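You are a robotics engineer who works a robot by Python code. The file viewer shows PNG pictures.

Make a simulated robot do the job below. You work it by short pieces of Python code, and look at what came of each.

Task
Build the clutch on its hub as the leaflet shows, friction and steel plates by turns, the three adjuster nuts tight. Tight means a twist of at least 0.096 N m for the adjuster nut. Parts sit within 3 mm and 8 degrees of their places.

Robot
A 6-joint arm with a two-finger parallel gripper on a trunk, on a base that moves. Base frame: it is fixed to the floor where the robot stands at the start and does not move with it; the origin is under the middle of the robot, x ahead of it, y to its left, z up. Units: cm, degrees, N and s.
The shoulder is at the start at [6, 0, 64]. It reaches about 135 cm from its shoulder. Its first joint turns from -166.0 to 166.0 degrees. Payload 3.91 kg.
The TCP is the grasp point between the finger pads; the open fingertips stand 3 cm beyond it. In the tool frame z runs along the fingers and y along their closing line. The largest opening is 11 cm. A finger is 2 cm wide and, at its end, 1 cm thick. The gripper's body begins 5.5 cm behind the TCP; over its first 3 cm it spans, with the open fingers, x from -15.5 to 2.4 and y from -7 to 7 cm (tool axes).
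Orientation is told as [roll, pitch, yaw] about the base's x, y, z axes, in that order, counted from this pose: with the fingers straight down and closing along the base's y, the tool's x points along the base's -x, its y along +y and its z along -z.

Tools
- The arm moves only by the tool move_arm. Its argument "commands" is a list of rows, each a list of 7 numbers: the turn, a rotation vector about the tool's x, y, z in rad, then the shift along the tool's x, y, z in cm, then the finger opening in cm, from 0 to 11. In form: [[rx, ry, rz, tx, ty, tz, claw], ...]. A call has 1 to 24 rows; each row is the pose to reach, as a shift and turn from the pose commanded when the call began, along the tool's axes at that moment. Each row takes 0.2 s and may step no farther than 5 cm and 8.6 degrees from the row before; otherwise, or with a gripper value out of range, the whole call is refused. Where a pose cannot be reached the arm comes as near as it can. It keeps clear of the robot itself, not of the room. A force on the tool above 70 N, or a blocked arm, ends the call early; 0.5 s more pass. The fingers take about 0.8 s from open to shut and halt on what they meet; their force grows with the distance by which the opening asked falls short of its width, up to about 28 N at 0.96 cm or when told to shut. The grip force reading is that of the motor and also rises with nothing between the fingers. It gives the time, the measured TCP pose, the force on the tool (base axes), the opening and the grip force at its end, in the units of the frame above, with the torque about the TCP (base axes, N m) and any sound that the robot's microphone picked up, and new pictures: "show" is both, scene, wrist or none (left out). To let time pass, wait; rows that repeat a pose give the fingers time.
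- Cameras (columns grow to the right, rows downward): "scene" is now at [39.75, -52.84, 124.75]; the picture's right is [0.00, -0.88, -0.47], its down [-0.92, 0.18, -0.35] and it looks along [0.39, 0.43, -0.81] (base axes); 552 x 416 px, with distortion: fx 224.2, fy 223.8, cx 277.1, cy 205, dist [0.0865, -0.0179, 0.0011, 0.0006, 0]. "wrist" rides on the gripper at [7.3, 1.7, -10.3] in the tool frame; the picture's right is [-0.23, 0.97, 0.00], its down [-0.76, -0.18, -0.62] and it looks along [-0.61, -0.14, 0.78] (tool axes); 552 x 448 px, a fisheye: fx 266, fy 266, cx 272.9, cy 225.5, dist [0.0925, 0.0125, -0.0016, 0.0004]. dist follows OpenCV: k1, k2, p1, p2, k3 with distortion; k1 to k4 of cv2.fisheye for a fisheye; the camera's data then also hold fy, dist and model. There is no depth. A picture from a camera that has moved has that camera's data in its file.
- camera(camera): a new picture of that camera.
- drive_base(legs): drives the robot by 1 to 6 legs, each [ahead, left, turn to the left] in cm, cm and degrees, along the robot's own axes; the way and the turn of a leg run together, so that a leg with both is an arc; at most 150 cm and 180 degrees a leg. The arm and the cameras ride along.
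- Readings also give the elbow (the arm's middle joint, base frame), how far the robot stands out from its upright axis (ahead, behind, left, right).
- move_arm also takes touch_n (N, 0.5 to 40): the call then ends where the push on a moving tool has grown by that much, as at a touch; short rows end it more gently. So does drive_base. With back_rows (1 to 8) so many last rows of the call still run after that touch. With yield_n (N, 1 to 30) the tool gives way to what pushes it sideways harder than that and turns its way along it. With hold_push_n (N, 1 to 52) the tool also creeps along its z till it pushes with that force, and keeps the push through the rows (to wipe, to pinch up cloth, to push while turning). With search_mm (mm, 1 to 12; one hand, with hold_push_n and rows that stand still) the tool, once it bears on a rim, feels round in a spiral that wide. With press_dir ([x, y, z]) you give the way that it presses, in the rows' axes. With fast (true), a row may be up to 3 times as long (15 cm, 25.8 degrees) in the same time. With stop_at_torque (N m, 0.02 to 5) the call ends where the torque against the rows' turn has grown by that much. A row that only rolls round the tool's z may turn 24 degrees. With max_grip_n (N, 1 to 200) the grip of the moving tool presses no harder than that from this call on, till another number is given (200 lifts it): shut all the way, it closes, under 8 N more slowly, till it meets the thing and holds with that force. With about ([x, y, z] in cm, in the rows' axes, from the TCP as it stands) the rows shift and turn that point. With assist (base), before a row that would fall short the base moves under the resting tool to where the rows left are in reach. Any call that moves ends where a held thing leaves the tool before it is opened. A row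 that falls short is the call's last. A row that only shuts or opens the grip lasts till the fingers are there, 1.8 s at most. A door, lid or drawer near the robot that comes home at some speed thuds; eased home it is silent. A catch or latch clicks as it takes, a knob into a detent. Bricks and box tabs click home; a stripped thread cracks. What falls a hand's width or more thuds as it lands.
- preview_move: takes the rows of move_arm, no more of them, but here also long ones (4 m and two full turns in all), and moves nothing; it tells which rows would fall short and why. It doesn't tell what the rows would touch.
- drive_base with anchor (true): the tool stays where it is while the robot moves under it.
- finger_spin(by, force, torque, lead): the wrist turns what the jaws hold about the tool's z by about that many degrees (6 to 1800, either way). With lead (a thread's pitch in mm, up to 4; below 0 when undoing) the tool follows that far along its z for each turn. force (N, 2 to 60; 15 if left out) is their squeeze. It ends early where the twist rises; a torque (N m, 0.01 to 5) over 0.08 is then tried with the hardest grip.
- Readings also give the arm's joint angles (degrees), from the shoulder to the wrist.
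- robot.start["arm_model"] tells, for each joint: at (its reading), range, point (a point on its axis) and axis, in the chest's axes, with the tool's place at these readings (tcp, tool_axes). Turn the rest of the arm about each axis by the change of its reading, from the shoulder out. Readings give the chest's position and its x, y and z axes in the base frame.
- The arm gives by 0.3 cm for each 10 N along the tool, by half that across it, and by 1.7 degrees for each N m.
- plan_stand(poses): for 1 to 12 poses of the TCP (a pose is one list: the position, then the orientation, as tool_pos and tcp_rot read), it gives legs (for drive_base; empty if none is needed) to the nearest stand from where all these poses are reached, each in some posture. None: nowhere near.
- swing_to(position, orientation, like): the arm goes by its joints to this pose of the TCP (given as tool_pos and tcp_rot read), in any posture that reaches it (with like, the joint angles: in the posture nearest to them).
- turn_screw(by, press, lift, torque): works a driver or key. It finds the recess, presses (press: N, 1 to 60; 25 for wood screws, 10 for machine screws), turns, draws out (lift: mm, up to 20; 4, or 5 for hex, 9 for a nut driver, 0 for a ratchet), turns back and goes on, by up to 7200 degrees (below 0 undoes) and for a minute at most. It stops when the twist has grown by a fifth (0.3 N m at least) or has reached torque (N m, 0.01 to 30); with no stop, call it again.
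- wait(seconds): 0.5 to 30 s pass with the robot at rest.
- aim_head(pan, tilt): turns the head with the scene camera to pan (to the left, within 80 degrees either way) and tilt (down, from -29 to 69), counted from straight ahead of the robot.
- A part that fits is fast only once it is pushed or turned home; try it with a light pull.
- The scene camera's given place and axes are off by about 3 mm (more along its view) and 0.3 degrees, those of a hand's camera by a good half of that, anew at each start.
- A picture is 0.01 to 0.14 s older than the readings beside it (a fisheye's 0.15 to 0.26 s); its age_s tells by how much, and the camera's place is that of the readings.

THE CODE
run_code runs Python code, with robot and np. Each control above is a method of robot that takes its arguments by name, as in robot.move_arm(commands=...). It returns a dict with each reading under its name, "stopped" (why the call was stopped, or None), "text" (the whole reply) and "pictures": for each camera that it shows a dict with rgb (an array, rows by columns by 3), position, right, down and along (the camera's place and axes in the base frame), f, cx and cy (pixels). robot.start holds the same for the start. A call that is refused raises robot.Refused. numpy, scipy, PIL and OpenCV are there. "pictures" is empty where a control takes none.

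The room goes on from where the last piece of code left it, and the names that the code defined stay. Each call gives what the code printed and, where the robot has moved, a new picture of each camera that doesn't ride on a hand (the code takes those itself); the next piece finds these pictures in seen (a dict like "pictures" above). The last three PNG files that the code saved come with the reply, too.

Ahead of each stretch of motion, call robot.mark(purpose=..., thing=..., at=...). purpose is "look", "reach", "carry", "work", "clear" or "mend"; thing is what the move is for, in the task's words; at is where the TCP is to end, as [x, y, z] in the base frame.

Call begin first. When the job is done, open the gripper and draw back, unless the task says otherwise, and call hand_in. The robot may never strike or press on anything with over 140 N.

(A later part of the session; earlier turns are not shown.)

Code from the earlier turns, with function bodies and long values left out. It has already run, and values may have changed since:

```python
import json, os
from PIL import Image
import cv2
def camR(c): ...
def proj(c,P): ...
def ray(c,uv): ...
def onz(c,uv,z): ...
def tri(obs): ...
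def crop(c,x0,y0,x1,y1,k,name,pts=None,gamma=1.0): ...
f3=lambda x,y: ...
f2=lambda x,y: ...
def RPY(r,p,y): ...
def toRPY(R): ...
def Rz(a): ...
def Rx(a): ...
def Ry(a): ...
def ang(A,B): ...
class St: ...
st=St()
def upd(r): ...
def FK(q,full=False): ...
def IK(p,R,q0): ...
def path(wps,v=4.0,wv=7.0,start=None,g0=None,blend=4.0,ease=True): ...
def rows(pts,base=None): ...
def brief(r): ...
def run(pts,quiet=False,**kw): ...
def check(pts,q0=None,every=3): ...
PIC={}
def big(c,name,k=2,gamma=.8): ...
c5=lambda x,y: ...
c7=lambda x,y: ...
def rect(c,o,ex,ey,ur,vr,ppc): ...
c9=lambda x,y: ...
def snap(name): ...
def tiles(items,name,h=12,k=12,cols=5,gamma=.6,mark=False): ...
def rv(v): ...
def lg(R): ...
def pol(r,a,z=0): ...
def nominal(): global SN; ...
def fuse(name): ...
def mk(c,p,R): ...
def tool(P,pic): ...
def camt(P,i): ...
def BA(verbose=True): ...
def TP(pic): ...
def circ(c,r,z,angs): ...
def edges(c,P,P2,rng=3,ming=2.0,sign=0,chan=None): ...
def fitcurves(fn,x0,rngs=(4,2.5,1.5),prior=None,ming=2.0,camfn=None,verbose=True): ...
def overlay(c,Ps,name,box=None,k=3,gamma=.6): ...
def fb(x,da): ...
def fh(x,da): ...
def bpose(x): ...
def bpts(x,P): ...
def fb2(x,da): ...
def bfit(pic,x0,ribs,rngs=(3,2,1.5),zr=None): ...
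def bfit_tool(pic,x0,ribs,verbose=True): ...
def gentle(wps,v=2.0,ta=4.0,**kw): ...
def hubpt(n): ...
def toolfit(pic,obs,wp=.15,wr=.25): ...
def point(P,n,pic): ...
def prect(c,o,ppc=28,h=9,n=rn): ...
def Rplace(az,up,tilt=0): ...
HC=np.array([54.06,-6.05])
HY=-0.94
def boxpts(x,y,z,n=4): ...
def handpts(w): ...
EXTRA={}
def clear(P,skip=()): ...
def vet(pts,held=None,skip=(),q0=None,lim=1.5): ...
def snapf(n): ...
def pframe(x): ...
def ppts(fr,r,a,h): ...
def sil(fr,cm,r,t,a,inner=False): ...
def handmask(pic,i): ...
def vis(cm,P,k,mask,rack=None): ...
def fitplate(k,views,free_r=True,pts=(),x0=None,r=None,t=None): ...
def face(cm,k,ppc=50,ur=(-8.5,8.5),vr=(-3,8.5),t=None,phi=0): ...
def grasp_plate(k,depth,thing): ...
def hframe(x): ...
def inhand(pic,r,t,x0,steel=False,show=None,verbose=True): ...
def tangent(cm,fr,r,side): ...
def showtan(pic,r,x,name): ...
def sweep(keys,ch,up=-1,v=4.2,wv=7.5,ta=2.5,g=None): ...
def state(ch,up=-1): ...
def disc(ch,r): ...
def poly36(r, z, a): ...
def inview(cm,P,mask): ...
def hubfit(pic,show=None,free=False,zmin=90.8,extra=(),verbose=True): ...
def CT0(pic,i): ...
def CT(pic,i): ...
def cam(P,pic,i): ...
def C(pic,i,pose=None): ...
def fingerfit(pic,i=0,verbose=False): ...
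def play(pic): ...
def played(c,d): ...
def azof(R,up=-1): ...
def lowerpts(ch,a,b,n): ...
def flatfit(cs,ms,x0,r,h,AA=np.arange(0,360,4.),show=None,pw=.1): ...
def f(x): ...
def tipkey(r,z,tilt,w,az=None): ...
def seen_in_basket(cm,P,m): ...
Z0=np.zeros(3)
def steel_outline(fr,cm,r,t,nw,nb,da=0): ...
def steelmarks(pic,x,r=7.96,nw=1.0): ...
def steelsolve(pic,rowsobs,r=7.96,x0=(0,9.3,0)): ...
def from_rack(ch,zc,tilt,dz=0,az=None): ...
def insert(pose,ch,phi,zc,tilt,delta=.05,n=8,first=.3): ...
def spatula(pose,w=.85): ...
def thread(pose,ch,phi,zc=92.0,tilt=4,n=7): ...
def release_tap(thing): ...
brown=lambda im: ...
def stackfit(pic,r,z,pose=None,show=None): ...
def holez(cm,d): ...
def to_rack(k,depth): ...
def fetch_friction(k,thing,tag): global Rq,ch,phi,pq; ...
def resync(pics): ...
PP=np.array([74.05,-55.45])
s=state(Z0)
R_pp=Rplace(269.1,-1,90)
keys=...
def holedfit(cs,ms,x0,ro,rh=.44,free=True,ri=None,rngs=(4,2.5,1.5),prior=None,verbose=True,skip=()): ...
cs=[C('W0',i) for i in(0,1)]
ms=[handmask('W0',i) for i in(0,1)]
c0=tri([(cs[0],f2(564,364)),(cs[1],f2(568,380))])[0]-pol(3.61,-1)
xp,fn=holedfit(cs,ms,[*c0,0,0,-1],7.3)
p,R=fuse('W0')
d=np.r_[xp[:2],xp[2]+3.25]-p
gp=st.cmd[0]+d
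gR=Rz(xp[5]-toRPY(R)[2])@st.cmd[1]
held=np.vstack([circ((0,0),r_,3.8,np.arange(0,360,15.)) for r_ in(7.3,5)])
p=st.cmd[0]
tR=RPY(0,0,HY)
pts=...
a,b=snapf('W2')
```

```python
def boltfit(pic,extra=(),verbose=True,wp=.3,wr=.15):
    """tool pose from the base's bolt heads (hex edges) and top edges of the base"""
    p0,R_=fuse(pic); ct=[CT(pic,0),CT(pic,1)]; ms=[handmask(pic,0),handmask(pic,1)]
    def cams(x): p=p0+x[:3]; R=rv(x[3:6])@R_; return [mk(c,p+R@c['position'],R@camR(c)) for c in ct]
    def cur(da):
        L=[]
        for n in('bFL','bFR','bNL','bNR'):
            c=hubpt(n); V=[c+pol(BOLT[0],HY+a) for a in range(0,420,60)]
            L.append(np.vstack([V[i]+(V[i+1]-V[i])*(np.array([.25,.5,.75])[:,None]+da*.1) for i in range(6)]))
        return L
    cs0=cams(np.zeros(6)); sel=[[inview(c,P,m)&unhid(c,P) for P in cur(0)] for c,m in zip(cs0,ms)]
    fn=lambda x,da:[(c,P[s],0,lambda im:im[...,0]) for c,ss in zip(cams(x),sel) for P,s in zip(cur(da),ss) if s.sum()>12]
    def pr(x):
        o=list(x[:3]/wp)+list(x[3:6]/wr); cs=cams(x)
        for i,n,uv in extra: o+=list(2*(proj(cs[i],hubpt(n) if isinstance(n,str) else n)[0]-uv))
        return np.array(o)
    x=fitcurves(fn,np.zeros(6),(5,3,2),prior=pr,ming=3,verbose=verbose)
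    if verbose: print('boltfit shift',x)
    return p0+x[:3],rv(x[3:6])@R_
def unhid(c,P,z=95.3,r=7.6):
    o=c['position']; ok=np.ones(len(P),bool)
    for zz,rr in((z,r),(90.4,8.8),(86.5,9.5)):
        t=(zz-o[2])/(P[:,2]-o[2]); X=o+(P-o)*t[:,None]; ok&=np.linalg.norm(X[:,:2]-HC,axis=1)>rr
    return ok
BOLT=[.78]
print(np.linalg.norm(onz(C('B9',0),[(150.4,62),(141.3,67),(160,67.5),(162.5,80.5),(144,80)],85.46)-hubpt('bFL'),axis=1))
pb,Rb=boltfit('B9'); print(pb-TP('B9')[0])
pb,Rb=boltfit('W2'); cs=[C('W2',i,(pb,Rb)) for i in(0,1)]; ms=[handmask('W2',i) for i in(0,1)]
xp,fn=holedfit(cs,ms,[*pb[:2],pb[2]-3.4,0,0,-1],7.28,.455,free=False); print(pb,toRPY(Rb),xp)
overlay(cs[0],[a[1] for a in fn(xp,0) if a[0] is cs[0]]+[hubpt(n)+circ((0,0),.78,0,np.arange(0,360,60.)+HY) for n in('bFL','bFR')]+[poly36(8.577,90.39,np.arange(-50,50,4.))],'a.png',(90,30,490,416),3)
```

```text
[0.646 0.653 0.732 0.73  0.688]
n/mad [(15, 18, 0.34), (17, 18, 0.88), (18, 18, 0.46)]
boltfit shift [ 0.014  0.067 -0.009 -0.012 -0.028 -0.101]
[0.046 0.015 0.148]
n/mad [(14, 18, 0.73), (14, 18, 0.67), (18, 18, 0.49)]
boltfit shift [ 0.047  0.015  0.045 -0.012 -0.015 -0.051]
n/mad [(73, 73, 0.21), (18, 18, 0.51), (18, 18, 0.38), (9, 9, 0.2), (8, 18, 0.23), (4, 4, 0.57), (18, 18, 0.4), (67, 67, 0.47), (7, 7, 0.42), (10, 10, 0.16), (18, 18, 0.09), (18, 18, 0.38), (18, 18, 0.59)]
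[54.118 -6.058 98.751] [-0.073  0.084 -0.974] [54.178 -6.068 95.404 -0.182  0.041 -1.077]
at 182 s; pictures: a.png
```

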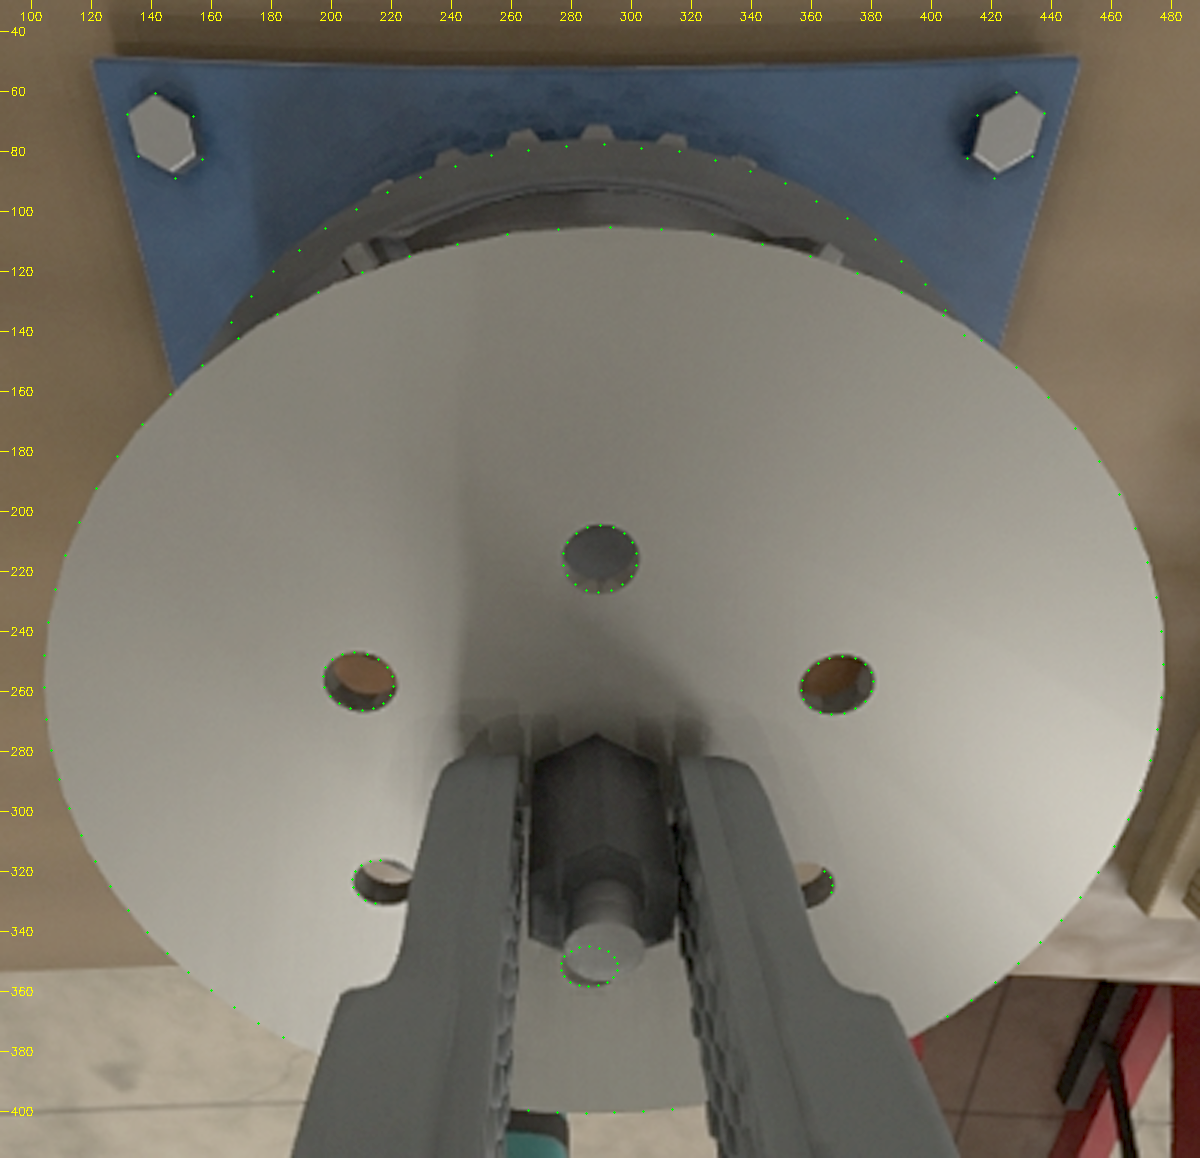

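```python
BOLT=[.70]; p9,_=boltfit('B9'); print(p9-TP('B9')[0])
pb,Rb=boltfit('W2'); cs=[C('W2',i,(pb,Rb)) for i in(0,1)]
xp,fn=holedfit(cs,ms,[*pb[:2],pb[2]-3.4,0,0,-1],7.28,.465,free=False,skip=(180,)); print(pb,xp)
d=np.r_[HC-xp[:2],0]; print('corr',d); p,R=st.cmd; R1=Rz(HY-xp[5])@R; drop=xp[2]-89.44+.3
pts=[(p+d+[0,0,-.2],R1,0)]+[(p+d+[0,0,-z],R1,0) for z in np.linspace(.2,drop,13)[1:]]
robot.mark(purpose='carry',thing='pressure plate',at=pts[-1][0].tolist())
r=run(pts,touch_n=6); a,b=snapf('W3'); big(b,'b.png',2,.7)
```

```text
n/mad [(18, 18, 0.19), (18, 18, 0.13), (18, 18, 0.32)]
boltfit shift [-0.021  0.052 -0.098  0.004 -0.039 -0.029]
[0.011 0.001 0.059]
n/mad [(18, 18, 0.14), (18, 18, 0.14), (18, 18, 0.2)]
boltfit shift [ 0.026  0.005 -0.059  0.002 -0.003 -0.017]
n/mad [(73, 73, 0.17), (18, 18, 0.22), (18, 18, 0.36), (9, 9, 0.2), (4, 4, 0.17), (18, 18, 0.22), (67, 67, 0.53), (7, 7, 0.61), (10, 10, 0.22), (18, 18, 0.18), (18, 18, 0.67)]
[54.096 -6.068 98.646] [54.155 -6.084 95.299 -0.117  0.051 -0.998]
corr [-0.095  0.034  0.   ]
t 184.5 pos [53.92, -6.16, 92.8] rot [-0.1, 0.2, -1.1] F [1.5, 1.0, 1.9] T [0.05, -0.11, 0.01] w 1.95 ff 27.4 q [7.3, -10.1, 0.0, 115.2, 0.0, 74.9, -6.3] stop None
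   > joints allow a turn about the tool's z of: [170.0, -160.0]
   cmd-meas [ 0.045  0.144 -0.259] [ 0.097 -0.202  0.218]
at 185 s; pictures: scene, b.png
```

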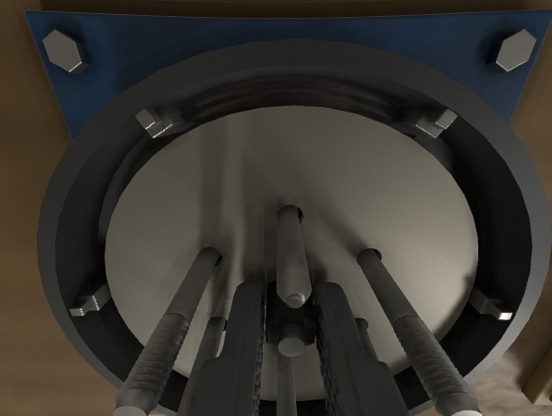

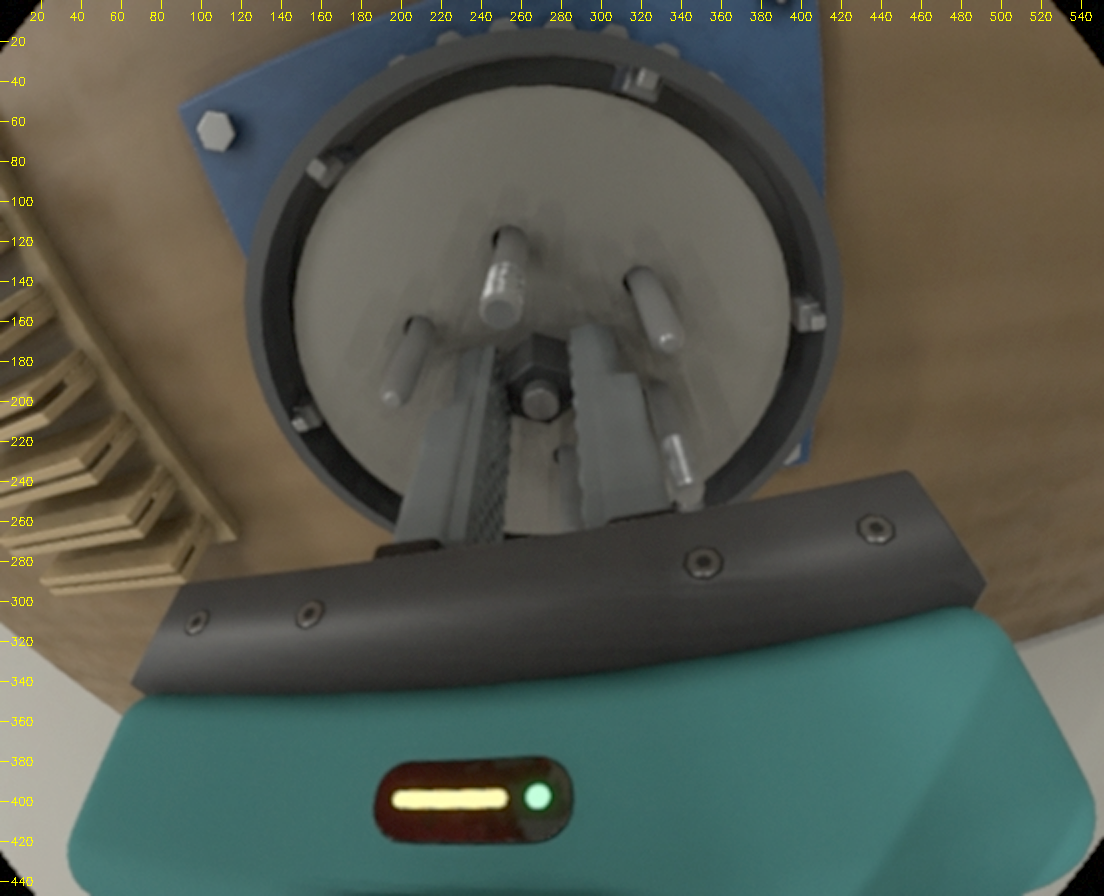

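```python
ss1=C('S1',0); sq1=C('Q1',0); su1=C('U1',0); w0=C('start',1); wp0=C('P0',1); sp0=C('P0',0)
crop(ss1,125,270,265,400,8,'a.png',gamma=.55); crop(su1,70,260,250,400,7,'b.png',gamma=.55); crop(w0,270,150,370,240,10,'c.png',gamma=.6)
```

```text
at 185 s; pictures: a.png, b.png, c.png
```

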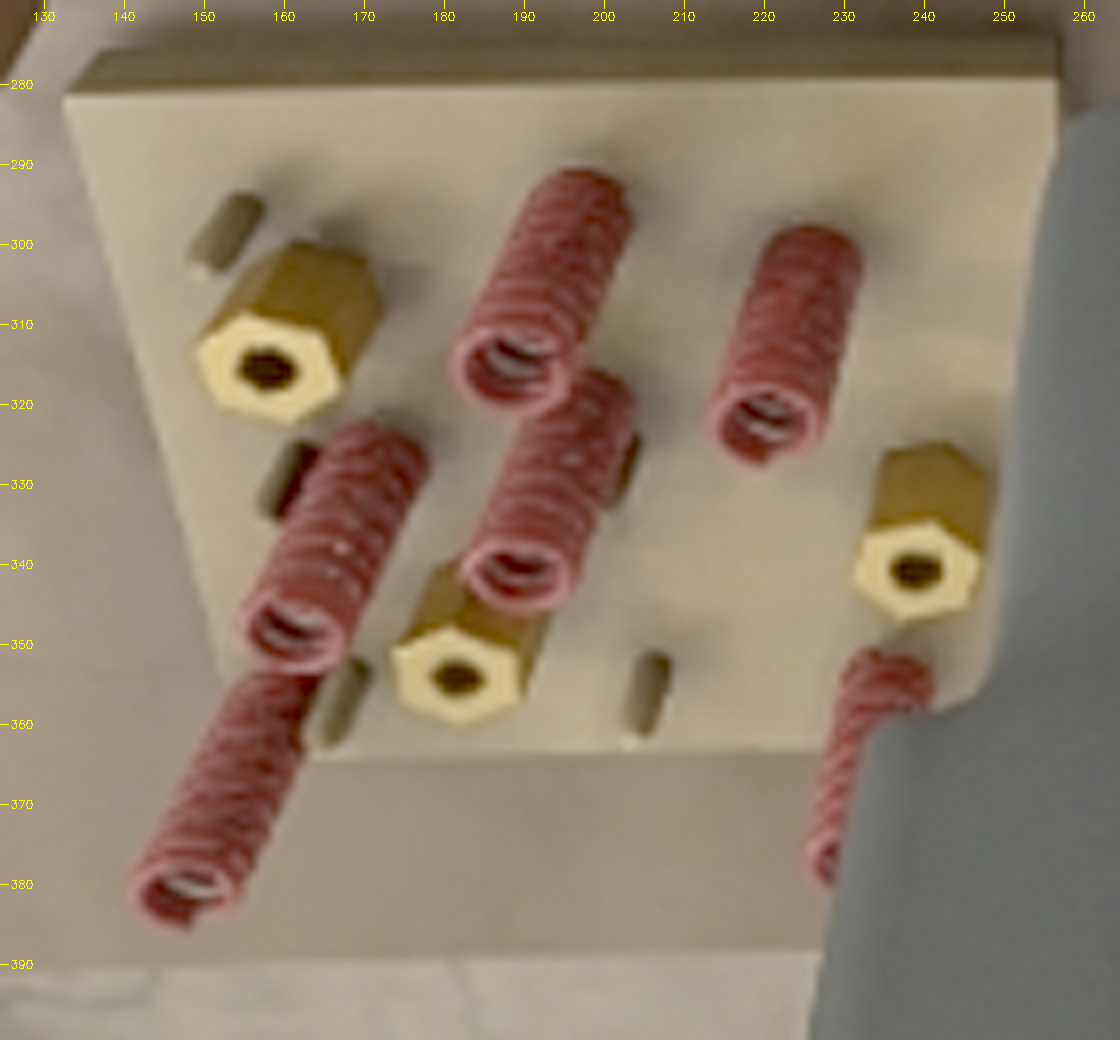

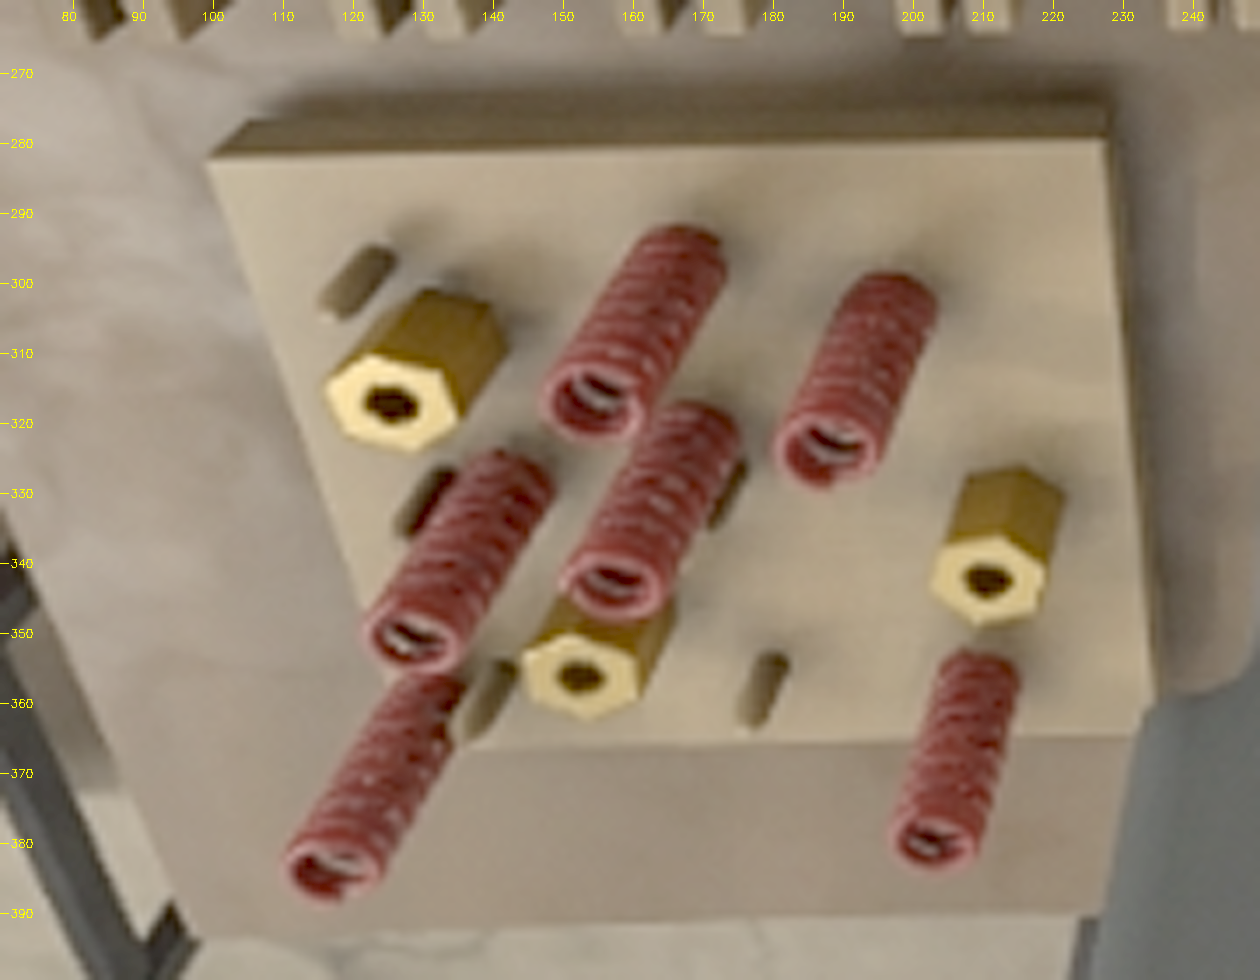

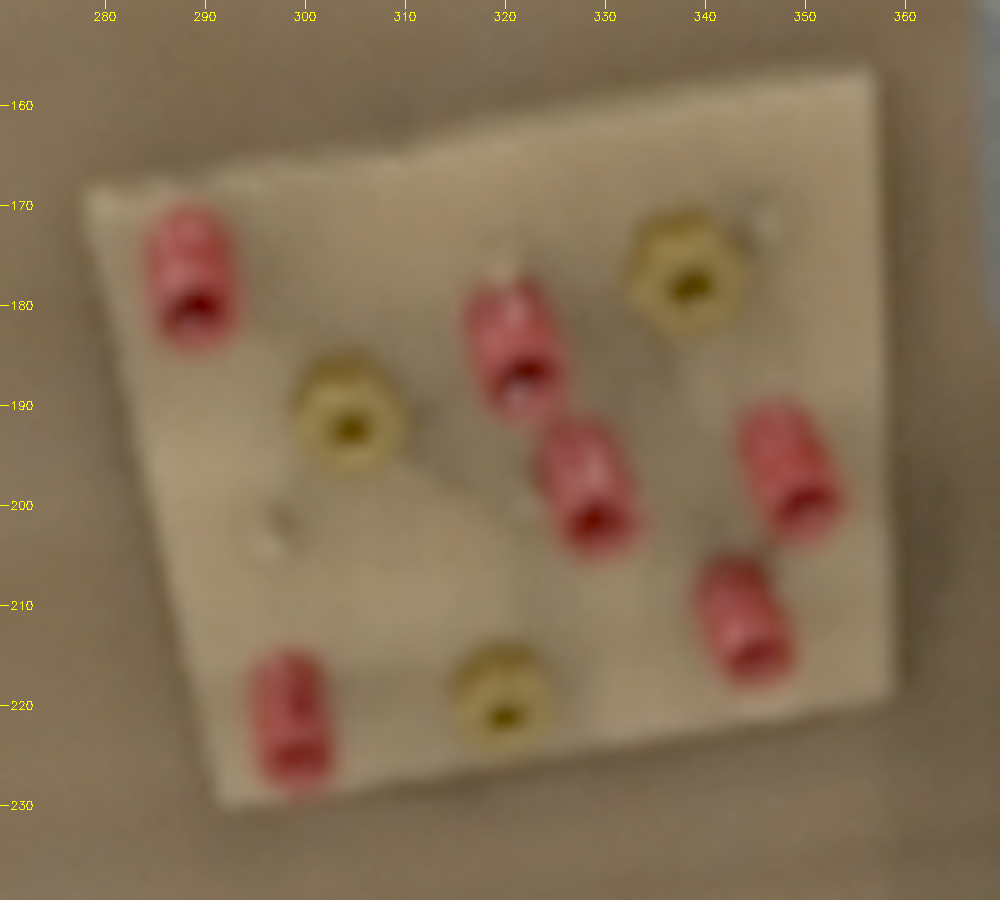

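```python
s0=C('start',0)
a8=lambda x,y:(125+(x+.5)/8-.5,270+(y+.5)/8-.5); b7=lambda x,y:(70+(x+.5)/7-.5,260+(y+.5)/7-.5); c10=lambda x,y:(270+(x+.5)/10-.5,150+(y+.5)/10-.5); d5=lambda x,y:(210+(x+.5)/5-.5,140+(y+.5)/5-.5)
IT={'A':[(ss1,a8(514,368)),(su1,b7(595,401)),(s0,d5(727,539)),(w0,c10(806,505))],
'B':[(ss1,a8(766,425)),(su1,b7(831,450)),(s0,d5(749,432)),(w0,c10(754,655))],
'C':[(ss1,a8(520,575)),(su1,b7(613,584)),(s0,d5(862,542)),(w0,c10(597,521))],
'D':[(ss1,a8(296,634)),(su1,b7(413,640)),(s0,d5(926,659)),(w0,c10(526,380))],
'E':[(ss1,a8(186,892)),(su1,b7(333,870)),(s0,d5(1208,767)),(w0,c10(197,314))],
'F':[(su1,b7(934,843)),(s0,d5(1090,376)),(w0,c10(298,760))],
'n1':[(ss1,a8(268,368)),(su1,b7(392,403)),(s0,d5(808,684)),(w0,c10(690,283))],
'n2':[(ss1,a8(458,678)),(su1,b7(581,676)),(s0,d5(1051,616)),(w0,c10(351,426))],
'n3':[(ss1,a8(917,570)),(su1,b7(989,579)),(s0,d5(913,380)),(w0,c10(505,714))],
'peg':[(ss1,a8(204,273)),(su1,b7(334,312)),(s0,d5(755,711))],'peg2':[(ss1,a8(636,738)),(su1,b7(752,726)),(s0,d5(1110,528))],
'corner':[(ss1,a8(64,96)),(su1,b7(211,156)),(s0,d5(697,786))],'corner2':[(ss1,a8(1057,79)),(su1,b7(1106,140)),(s0,d5(653,366))]}
OBJ={}
for k,v in IT.items(): P,e=tri(v); OBJ[k]=P; print(k,P,np.abs(e).max())
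print('spring dia',np.linalg.norm(np.diff(onz(ss1,[a8(455,365),a8(574,371)],OBJ['A'][2]),axis=0)),'bore',np.linalg.norm(np.diff(onz(ss1,[a8(468,365),a8(560,371)],OBJ['A'][2]),axis=0)))
P=onz(ss1,[a8(196,352),a8(237,311),a8(310,328),a8(341,385),a8(300,422),a8(226,405)],OBJ['n1'][2])-OBJ['n1']; print('nut',np.linalg.norm(P,axis=1),np.degrees(np.arctan2(P[:,1],P[:,0]))%60)
```

```text
A [ 47.325 -46.504  87.872] 0.4
B [ 50.647 -47.674  87.875] 0.3
C [ 46.863 -50.348  87.901] 0.5
D [ 43.543 -51.33   87.929] 0.5
E [ 40.91  -56.792  87.945] 0.3
F [ 51.102 -56.769  87.946] 0.2
n1 [ 43.062 -48.001  86.412] 0.5
n2 [ 44.742 -54.535  86.44 ] 0.3
n3 [ 52.124 -52.529  86.422] 0.3
peg [ 42.377 -46.34   86.171] 0.5
peg2 [ 47.204 -56.461  86.147] 0.4
corner [ 40.289 -44.103  85.031] 0.5
corner2 [ 54.555 -44.339  85.004] 0.3
spring dia 1.5709968623189499 bore 1.2139822769632895
nut [0.988 1.129 1.054 1.054 1.099 0.976] [37.906 39.849 44.519 39.206 44.274 43.518]
at 185 s; pictures: none, as the robot has not moved
```

```python
del EXTRA['springs']
p,R=st.cmd; RV=RPY(0,0,HY)
robot.mark(purpose='clear',thing='pressure plate',at=[54,-6,98.5])
r=run([(p,R,2.7)]+path([((p[0],p[1],98.6),RV,2.7)],v=3,g0=2.7)); a,b=snapf('W4')
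pb,Rb=hubfit('W4',verbose=False); cs=[C('W4',i,(pb,Rb)) for i in(0,1)]; ms=[handmask('W4',i) for i in(0,1)]
xp,fn=holedfit(cs,ms,[*HC,89.45,0,0,-1],7.28,.465,free=False,skip=range(0,360,60),prior=lambda x:np.array([x[5]+1])); print('pressure plate',xp)
robot.mark(purpose='reach',thing='spring 1',at=[*OBJ['A'][:2],92.5])
pts=path([((52,-18,99),RV,2.4),((OBJ['A'][0],OBJ['A'][1]+5,95.5),RV,2.4),((*OBJ['A'][:2],92.6),RV,2.4,2.5)],v=4.5,blend=8); vet(pts,lim=.8)
r=run(pts+[pts[-1]]); a,b=snapf('X0'); big(a,'a.png',3,.7); big(b,'b.png',2,.7)
```

```text
t 186.8 pos [54.07, -6.07, 98.48] rot [-0.1, 0.2, -1.1] F [0.6, 0.5, -0.7] T [0.02, 0.02, 0.01] w 2.71 ff 0.1 q [7.2, -10.8, 0.0, 109.7, 0.0, 81.1, -6.3] stop None
   > joints allow a turn about the tool's z of: [170.0, -160.0]
   cmd-meas [-0.105  0.054  0.12 ] [ 0.096 -0.202  0.16 ]
n/mad [(73, 75, 0.25), (67, 72, 0.53)]
pressure plate [54.021 -6.134 89.423  0.101 -0.081 -0.965]
rows 13 q lo [  7. -11. 101.   0.  75. -48.] hi [ 49.   4. 110.   0.  81.  -6.] max step 5.0
t 190.6 pos [47.43, -46.5, 92.54] rot [-0.1, 0.2, -1.2] F [0.1, 0.1, 0.4] T [0.0, 0.0, 0.01] w 2.47 ff 0.0 q [48.4, 3.1, 0.0, 101.9, 0.0, 74.9, -47.5] stop None
   > joints allow a turn about the tool's z of: [220.0, -120.0]
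   cmd-meas [-0.105 -0.004  0.06 ] [ 0.096 -0.202  0.26 ]
at 191 s; pictures: scene, a.png, b.png
```

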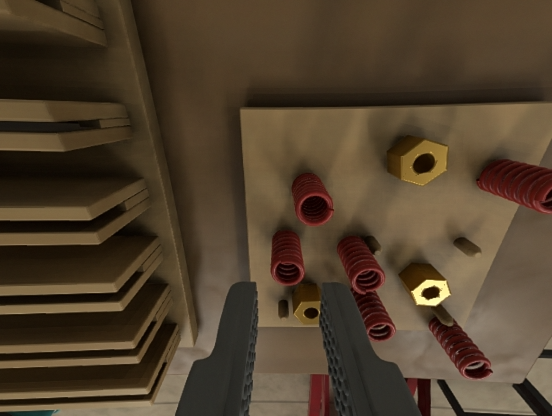

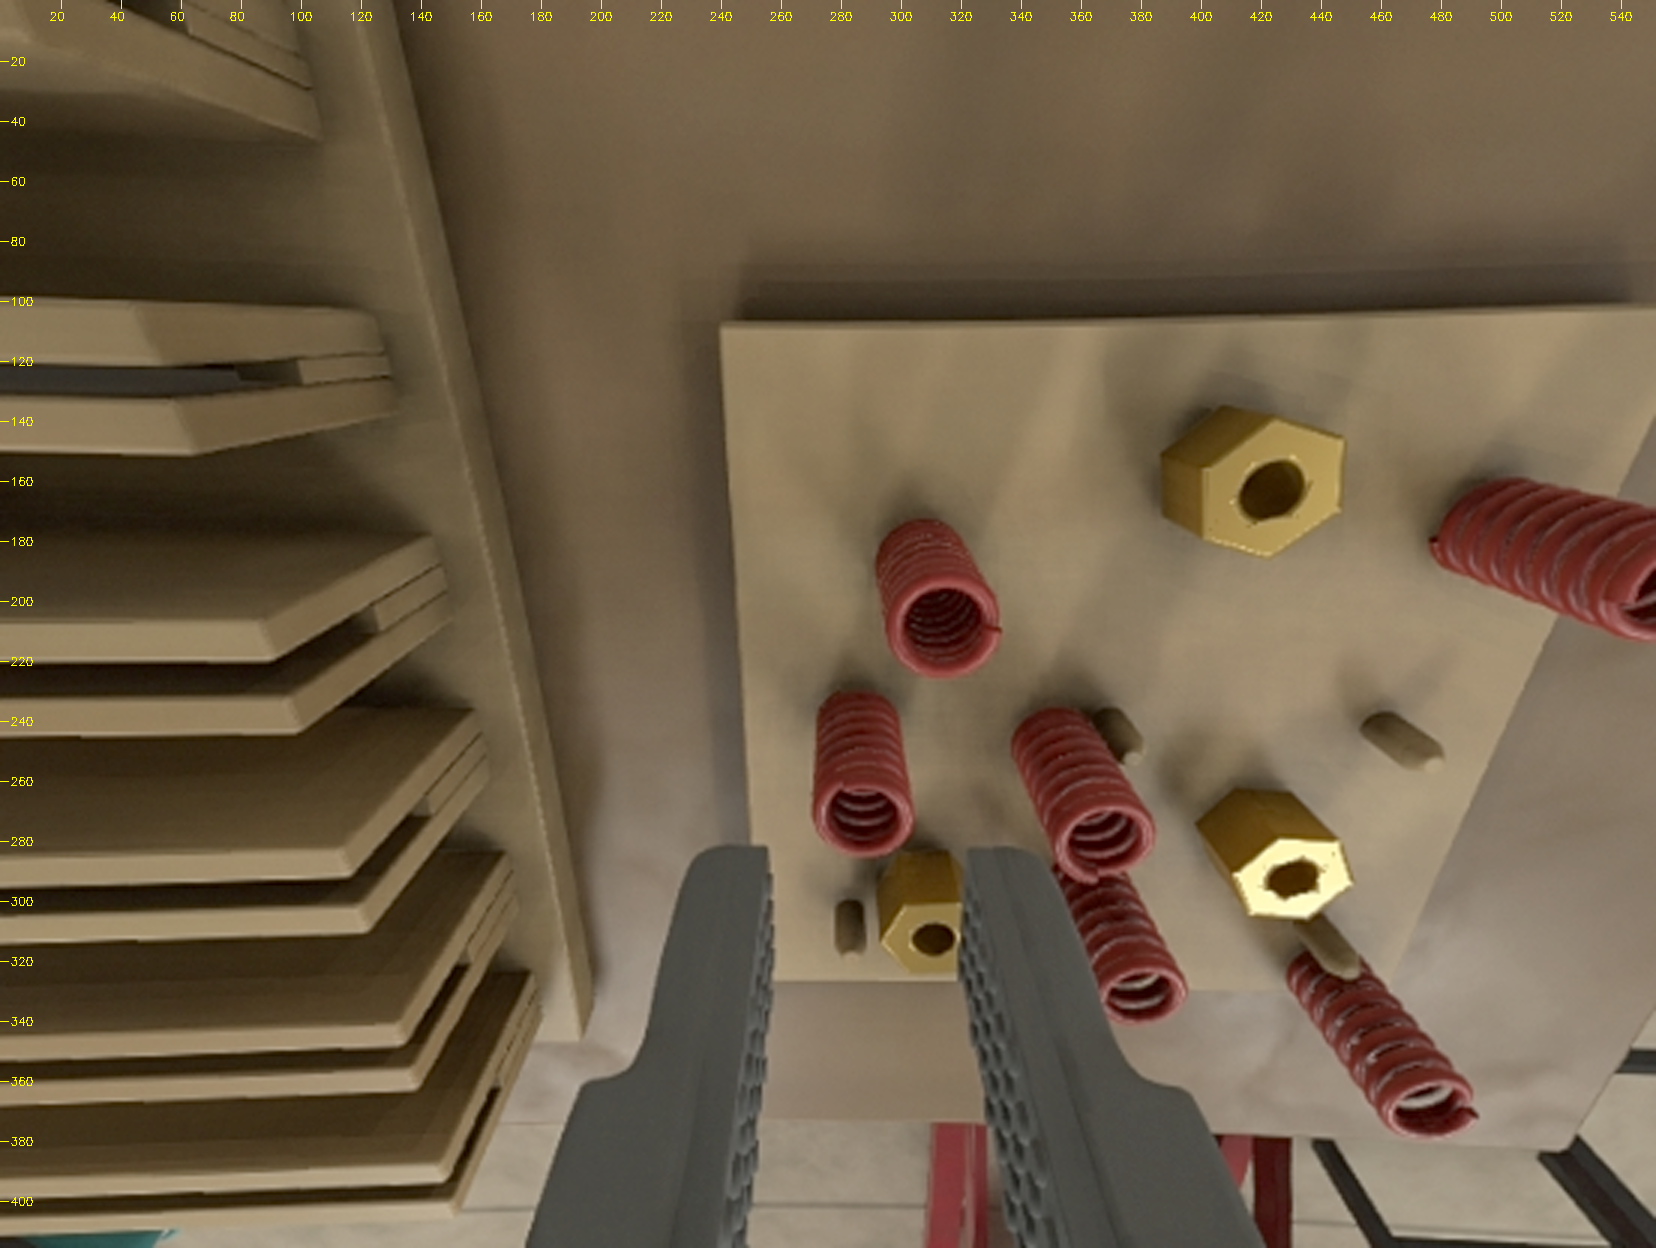

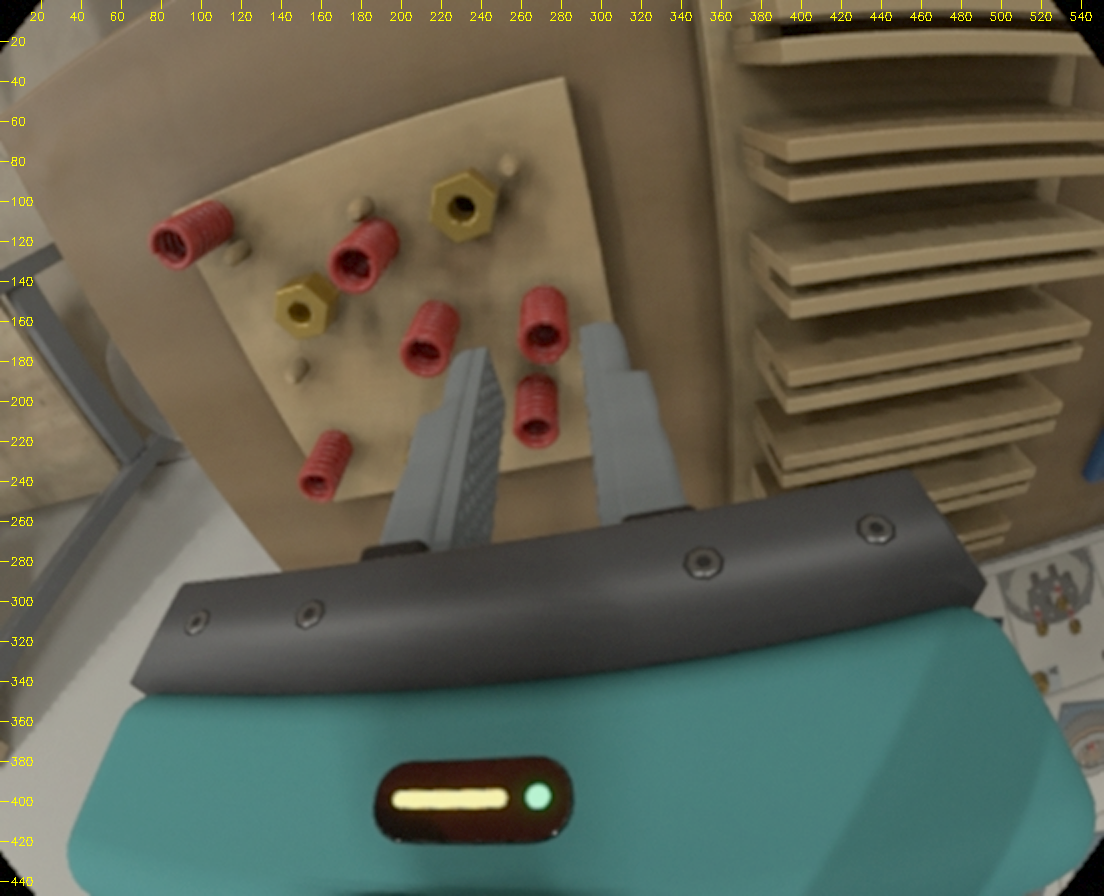

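```python
sx,wx=C('X0',0),C('X0',1)
IT2={'A':[f3(863,822),f2(544,339)],'B':[f3(942,626),f2(537,428)],'C':[f3(1105,841),f2(424,356)],'D':[f3(1142,996),f2(352,270)],'E':[f3(1426,1107),f2(172,246)],'n1':[f3(933,938),f2(461,207)],'n2':[f3(1292,878),f2(299,312)]}
for k,(u,v) in IT2.items(): P,e=tri([(sx,u),(wx,v)]); print(k,P,P-OBJ[k],np.abs(e).max())
red=lambda im:100*(im[...,0]-im[...,1])/(im[...,0]+im[...,1]+20)
def cylfit(cs,ms,x0,r=.76,h=2.87,tilt=False,zfix=None,verbose=False,show=None):
    """x: bottom centre (3), lean (2) of a spring; fits its outline by colour"""
    def cur(x,da,c):
        R=rv([x[3],x[4],0]); L=R.T@(c['position']-x[:3]); a0=np.degrees(np.arctan2(L[1],L[0])); d=np.hypot(L[0],L[1]); b=np.degrees(np.arccos(min(r/d,1))); zs=np.linspace(.3,h-.3,12)+da*.1
        P=[np.c_[np.tile(pol(r,a0+s*b)[:2],(12,1)),zs] for s in(1,-1)]+[circ((0,0),r,.07,a0+np.linspace(-b+15,b-15,10)+da*5),circ((0,0),r,h-.07,a0+180+np.linspace(-70,70,10)+da*5)]
        return [x[:3]+p@R.T for p in P]
    x0=np.r_[x0,0,0][:5].astype(float); sel=[[inview(c,P,m) for P in cur(x0,0,c)] for c,m in zip(cs,ms)]
    fn=lambda x,da:[(c,P[s],0,red) for c,ss in zip(cs,sel) for P,s in zip(cur(x,da,c),ss) if s.sum()>1]
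    pr=lambda x:np.r_[x[3:]/(3 if tilt else .01),(x[2]-x0[2])/(.02 if zfix else .5)]
    x=fitcurves(fn,x0,(5,3,2),prior=pr,ming=2,verbose=verbose)
    if show:
        it=[]
        for c in cs:
            im=c['rgb']; u=proj(c,x[:3]+[0,0,h/2])[0].astype(int); box=(max(u[0]-45,0),max(u[1]-50,0),min(u[0]+45,552),min(u[1]+50,im.shape[0]))
            overlay(c,[a[1] for a in fn(x,0) if a[0] is c],'t.png',box,6,.7); t=np.array(Image.open('t.png')); it.append(cv2.copyMakeBorder(t,0,600-t.shape[0],0,0,cv2.BORDER_CONSTANT))
        Image.fromarray(np.hstack(it)).save(show); os.remove('t.png')
    return x
ms=[handmask('X0',i) for i in(0,1)]; SP={}
for k in 'ABCDEF': SP[k]=cylfit([sx,wx],ms,[*OBJ[k][:2],85.02],zfix=True,show='a.png' if k=='A' else None)[:3]; print(k,SP[k],SP[k][:2]-OBJ[k][:2])
for k in 'ABCDEF': SP[k][:2]=(2*SP[k][:2]+OBJ[k][:2])/3
def hexang(cm,uvs,z):
    P=onz(cm,uvs,z); c=P.mean(0); D=P-c; a=np.degrees(np.arctan2(D[:,1],D[:,0])); m=np.degrees(np.angle(np.exp(6j*np.radians(a)).mean()))/6; return c,np.linalg.norm(D,axis=1).mean(),m%60
print('n3',hexang(sx,[f3(*p) for p in[(1202,470),(1274,418),(1346,437),(1340,510),(1268,557),(1201,541)]],86.42))
print('n2',hexang(sx,[f3(*p) for p in[(1233,877),(1274,839),(1336,841),(1353,883),(1310,918),(1250,914)]],86.42))
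print('n1',hexang(wx,[f2(*p) for p in[(468,172),(494,191),(490,225),(458,242),(431,222),(435,188)]],86.42))
```

```text
A [ 47.32  -46.473  87.945] [-0.005  0.03   0.073] 1.8
B [ 50.664 -47.582  87.784] [ 0.017  0.092 -0.091] 2.4
C [ 46.96  -50.303  87.935] [0.096 0.045 0.034] 2.0
D [ 43.646 -51.33   87.986] [0.104 0.    0.057] 1.7
E [ 40.994 -56.736  87.919] [ 0.085  0.056 -0.026] 2.1
n1 [ 43.108 -47.967  86.405] [ 0.046  0.033 -0.008] 1.2
n2 [ 44.814 -54.526  86.426] [ 0.072  0.01  -0.015] 1.7
A [ 47.424 -46.499  85.073] [0.098 0.005]
B [ 50.791 -47.618  85.019] [0.144 0.056]
C [ 46.956 -50.334  85.017] [0.093 0.014]
D [ 43.671 -51.371  84.929] [ 0.129 -0.041]
E [ 40.978 -56.809  85.015] [ 0.069 -0.017]
F [ 51.187 -56.73   85.023] [0.085 0.039]
n3 (array([ 52.171, -52.573,  86.42 ]), np.float64(1.0802754171991973), np.float64(12.26388229323606))
n2 (array([ 44.749, -54.636,  86.42 ]), np.float64(1.068175210759082), np.float64(28.445008954534856))
n1 (array([ 43.115, -47.846,  86.42 ]), np.float64(1.0519387074139104), np.float64(37.795432868356144))
at 191 s; pictures: a.png
```

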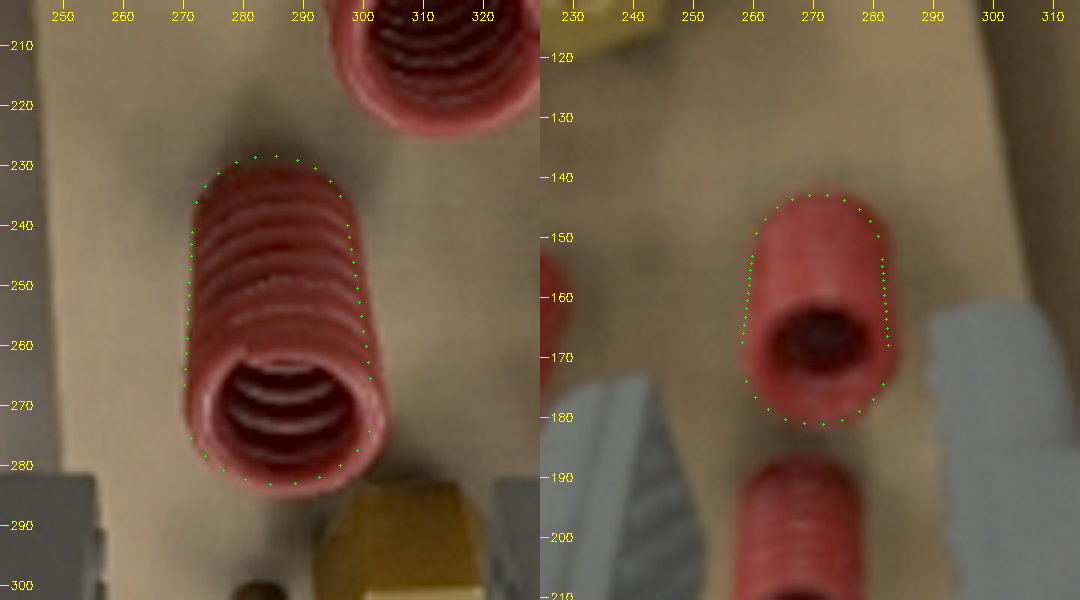

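```python
import functools
cylfit=functools.partial(cylfit,r=.8)
for k in 'ABCDEF': SP[k][:2]=(2*cylfit([sx,wx],ms,[*OBJ[k][:2],85.02],zfix=True)[:2]+OBJ[k][:2])/3; SP[k][2]=85.02
print(SP)
def stud(a): return HC+pol(3.61,HY+a)[:2]
def studtop(a): return 94.16 if a%120 else 93.26
def spring_to_hover(k,a,tag,thing):
    global sph,pb,Rb
    gp=np.r_[SP[k][:2]+[-.06,0],89.5]
    robot.mark(purpose='reach',thing=thing,at=gp.tolist())
    if np.linalg.norm(st.cmd[0][:2]-gp[:2])<1: pts=path([(gp,RV,2.4)],v=2)
    else:
        p=st.cmd[0]; pts=path([((p[0],p[1],98.3),RV,None,3.5),(((p[0]+gp[0])/2,-22,98),RV,2.5),((gp[0],gp[1]+3,94),RV,2.5),((gp[0],gp[1],92.3),RV,2.5,3),(gp,RV,2.5,2)],v=4.5,blend=1.5)
        vet(pts,lim=.5)
    r=run(pts,quiet=True); r=run([(gp,RV,0)]); snapf(tag+'1'); assert 1.3<st.w<1.8
    hz=studtop(a)+.7+4.55; tg=np.r_[stud(a),hz]
    pts=path([(gp+[0,0,4.5],RV,0,2.5),(((gp[0]+tg[0])/2,-27,99.2),RV,0),((tg[0],tg[1],100.2),RV,0),(tg,RV,0,1.2)],v=4.5,blend=4); vet(pts,circ((0,0),.8,4.55,np.arange(0,360,45.)),lim=.55)
    robot.mark(purpose='carry',thing=thing,at=tg.tolist())
    r=run(pts+[pts[-1]]); snapf(tag+'2')
    pb,Rb=hubfit(tag+'2',verbose=False); p2,_=boltfit(tag+'2',verbose=False); print('hand by rim',pb,'by bolts',p2,'fused',fuse(tag+'2')[0])
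    cs=[C(tag+'2',i,(pb,Rb)) for i in(0,1)]; ms=[handmask(tag+'2',i) for i in(0,1)]
    x=cylfit(cs,ms,pb+Rb@np.array([0,0,4.55]),tilt=True,show='a.png',verbose=True); print('spring bottom',x,'stud',stud(a)); sph=x
spring_to_hover('A',0,'XA','spring 1')
big(PIC['XA2'][1],'b.png',2,.7)
```

```text
{'A': array([ 47.404, -46.526,  85.02 ]), 'B': array([ 50.694, -47.669,  85.02 ]), 'C': array([ 46.959, -50.338,  85.02 ]), 'D': array([ 43.602, -51.348,  85.02 ]), 'E': array([ 40.95 , -56.831,  85.02 ]), 'F': array([ 51.171, -56.769,  85.02 ])}
t 192.5 pos [47.35, -46.47, 89.45] rot [0.2, 0.1, -1.0] F [-0.2, -0.4, 1.0] T [0.0, -0.05, 0.0] w 1.5 ff 27.4 q [48.5, 3.8, 0.0, 104.4, 0.0, 71.8, -47.5] stop None
   > mean force: [0.27, -0.06, 0.33]
   > joints allow a turn about the tool's z of: [220.0, -120.0]
   cmd-meas [-0.006 -0.056  0.05 ] [-0.202 -0.097  0.06 ]
rows 15 q lo [  7.  -8. 101.   0.  72. -48.] hi [ 48.   4. 107.   0.  82.  -6.] max step 4.9
t 196.6 pos [57.93, -5.92, 98.51] rot [0.1, 0.1, -1.0] F [0.2, -0.3, -0.6] T [0.02, 0.02, 0.05] w 1.5 ff 28.1 q [6.7, -7.1, 0.0, 106.3, 0.0, 80.8, -5.7] stop None
   > joints allow a turn about the tool's z of: [170.0, -160.0]
   cmd-meas [-0.26  -0.189  0.   ] [-0.102 -0.098  0.06 ]
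hand by rim [57.816 -6.021 98.468] by bolts [57.903 -6.017 98.499] fused [57.825 -6.019 98.515]
n/mad [(10, 10, 0.58), (5, 5, 0.11), (6, 6, 0.09), (0, 2, None)]
spring bottom [57.855 -5.99  94.144  3.199  5.531] stud [57.67  -6.109]
at 197 s; pictures: scene, a.png, b.png
```

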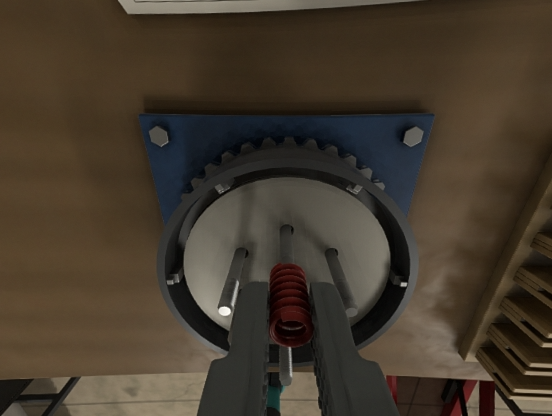

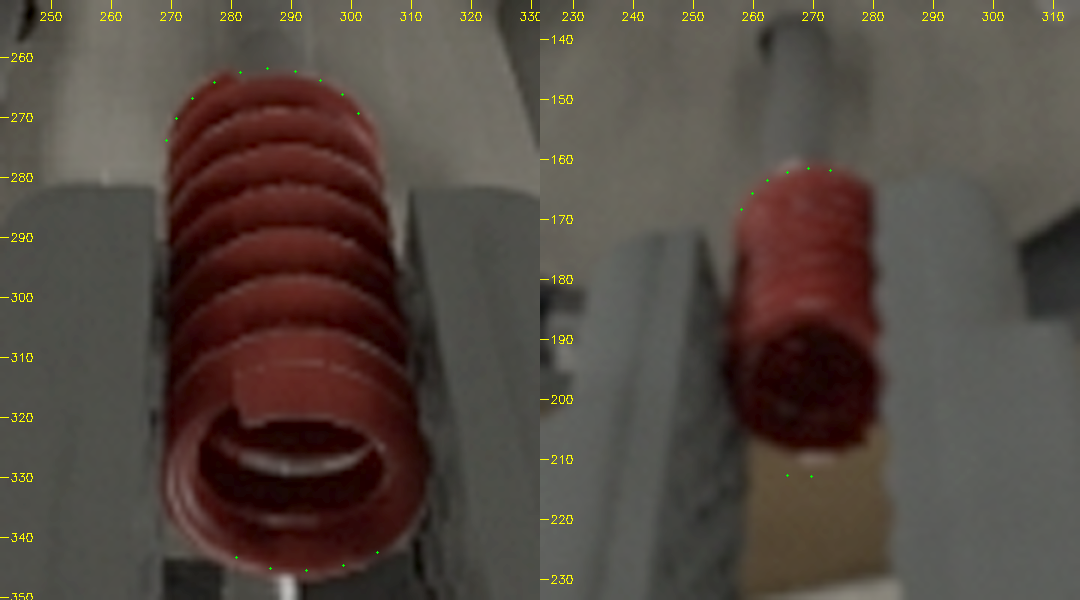

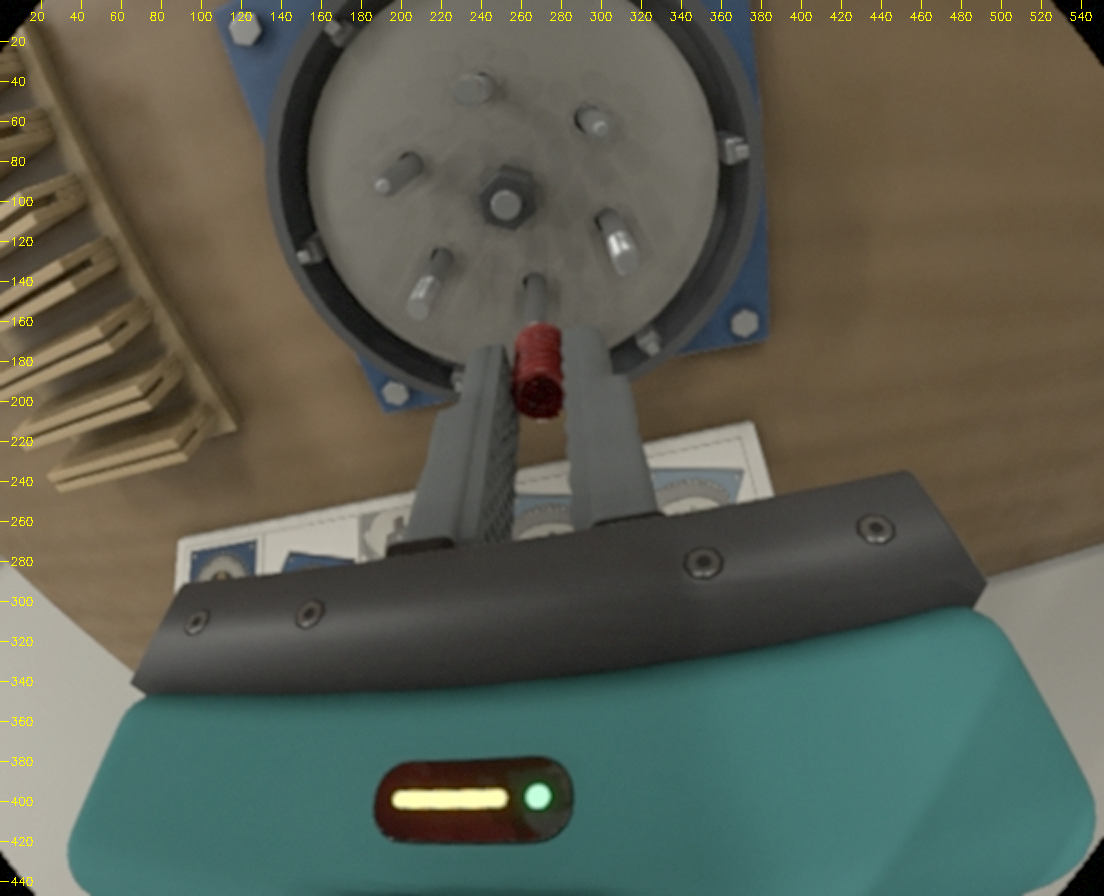

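```python
import inspect
print(cylfit.keywords)
big(PIC['XA2'][0],'a.png',2); big(PIC['XA2'][1],'b.png',2)
```

```text
{'r': 0.8}
at 197 s; pictures: a.png, b.png
```

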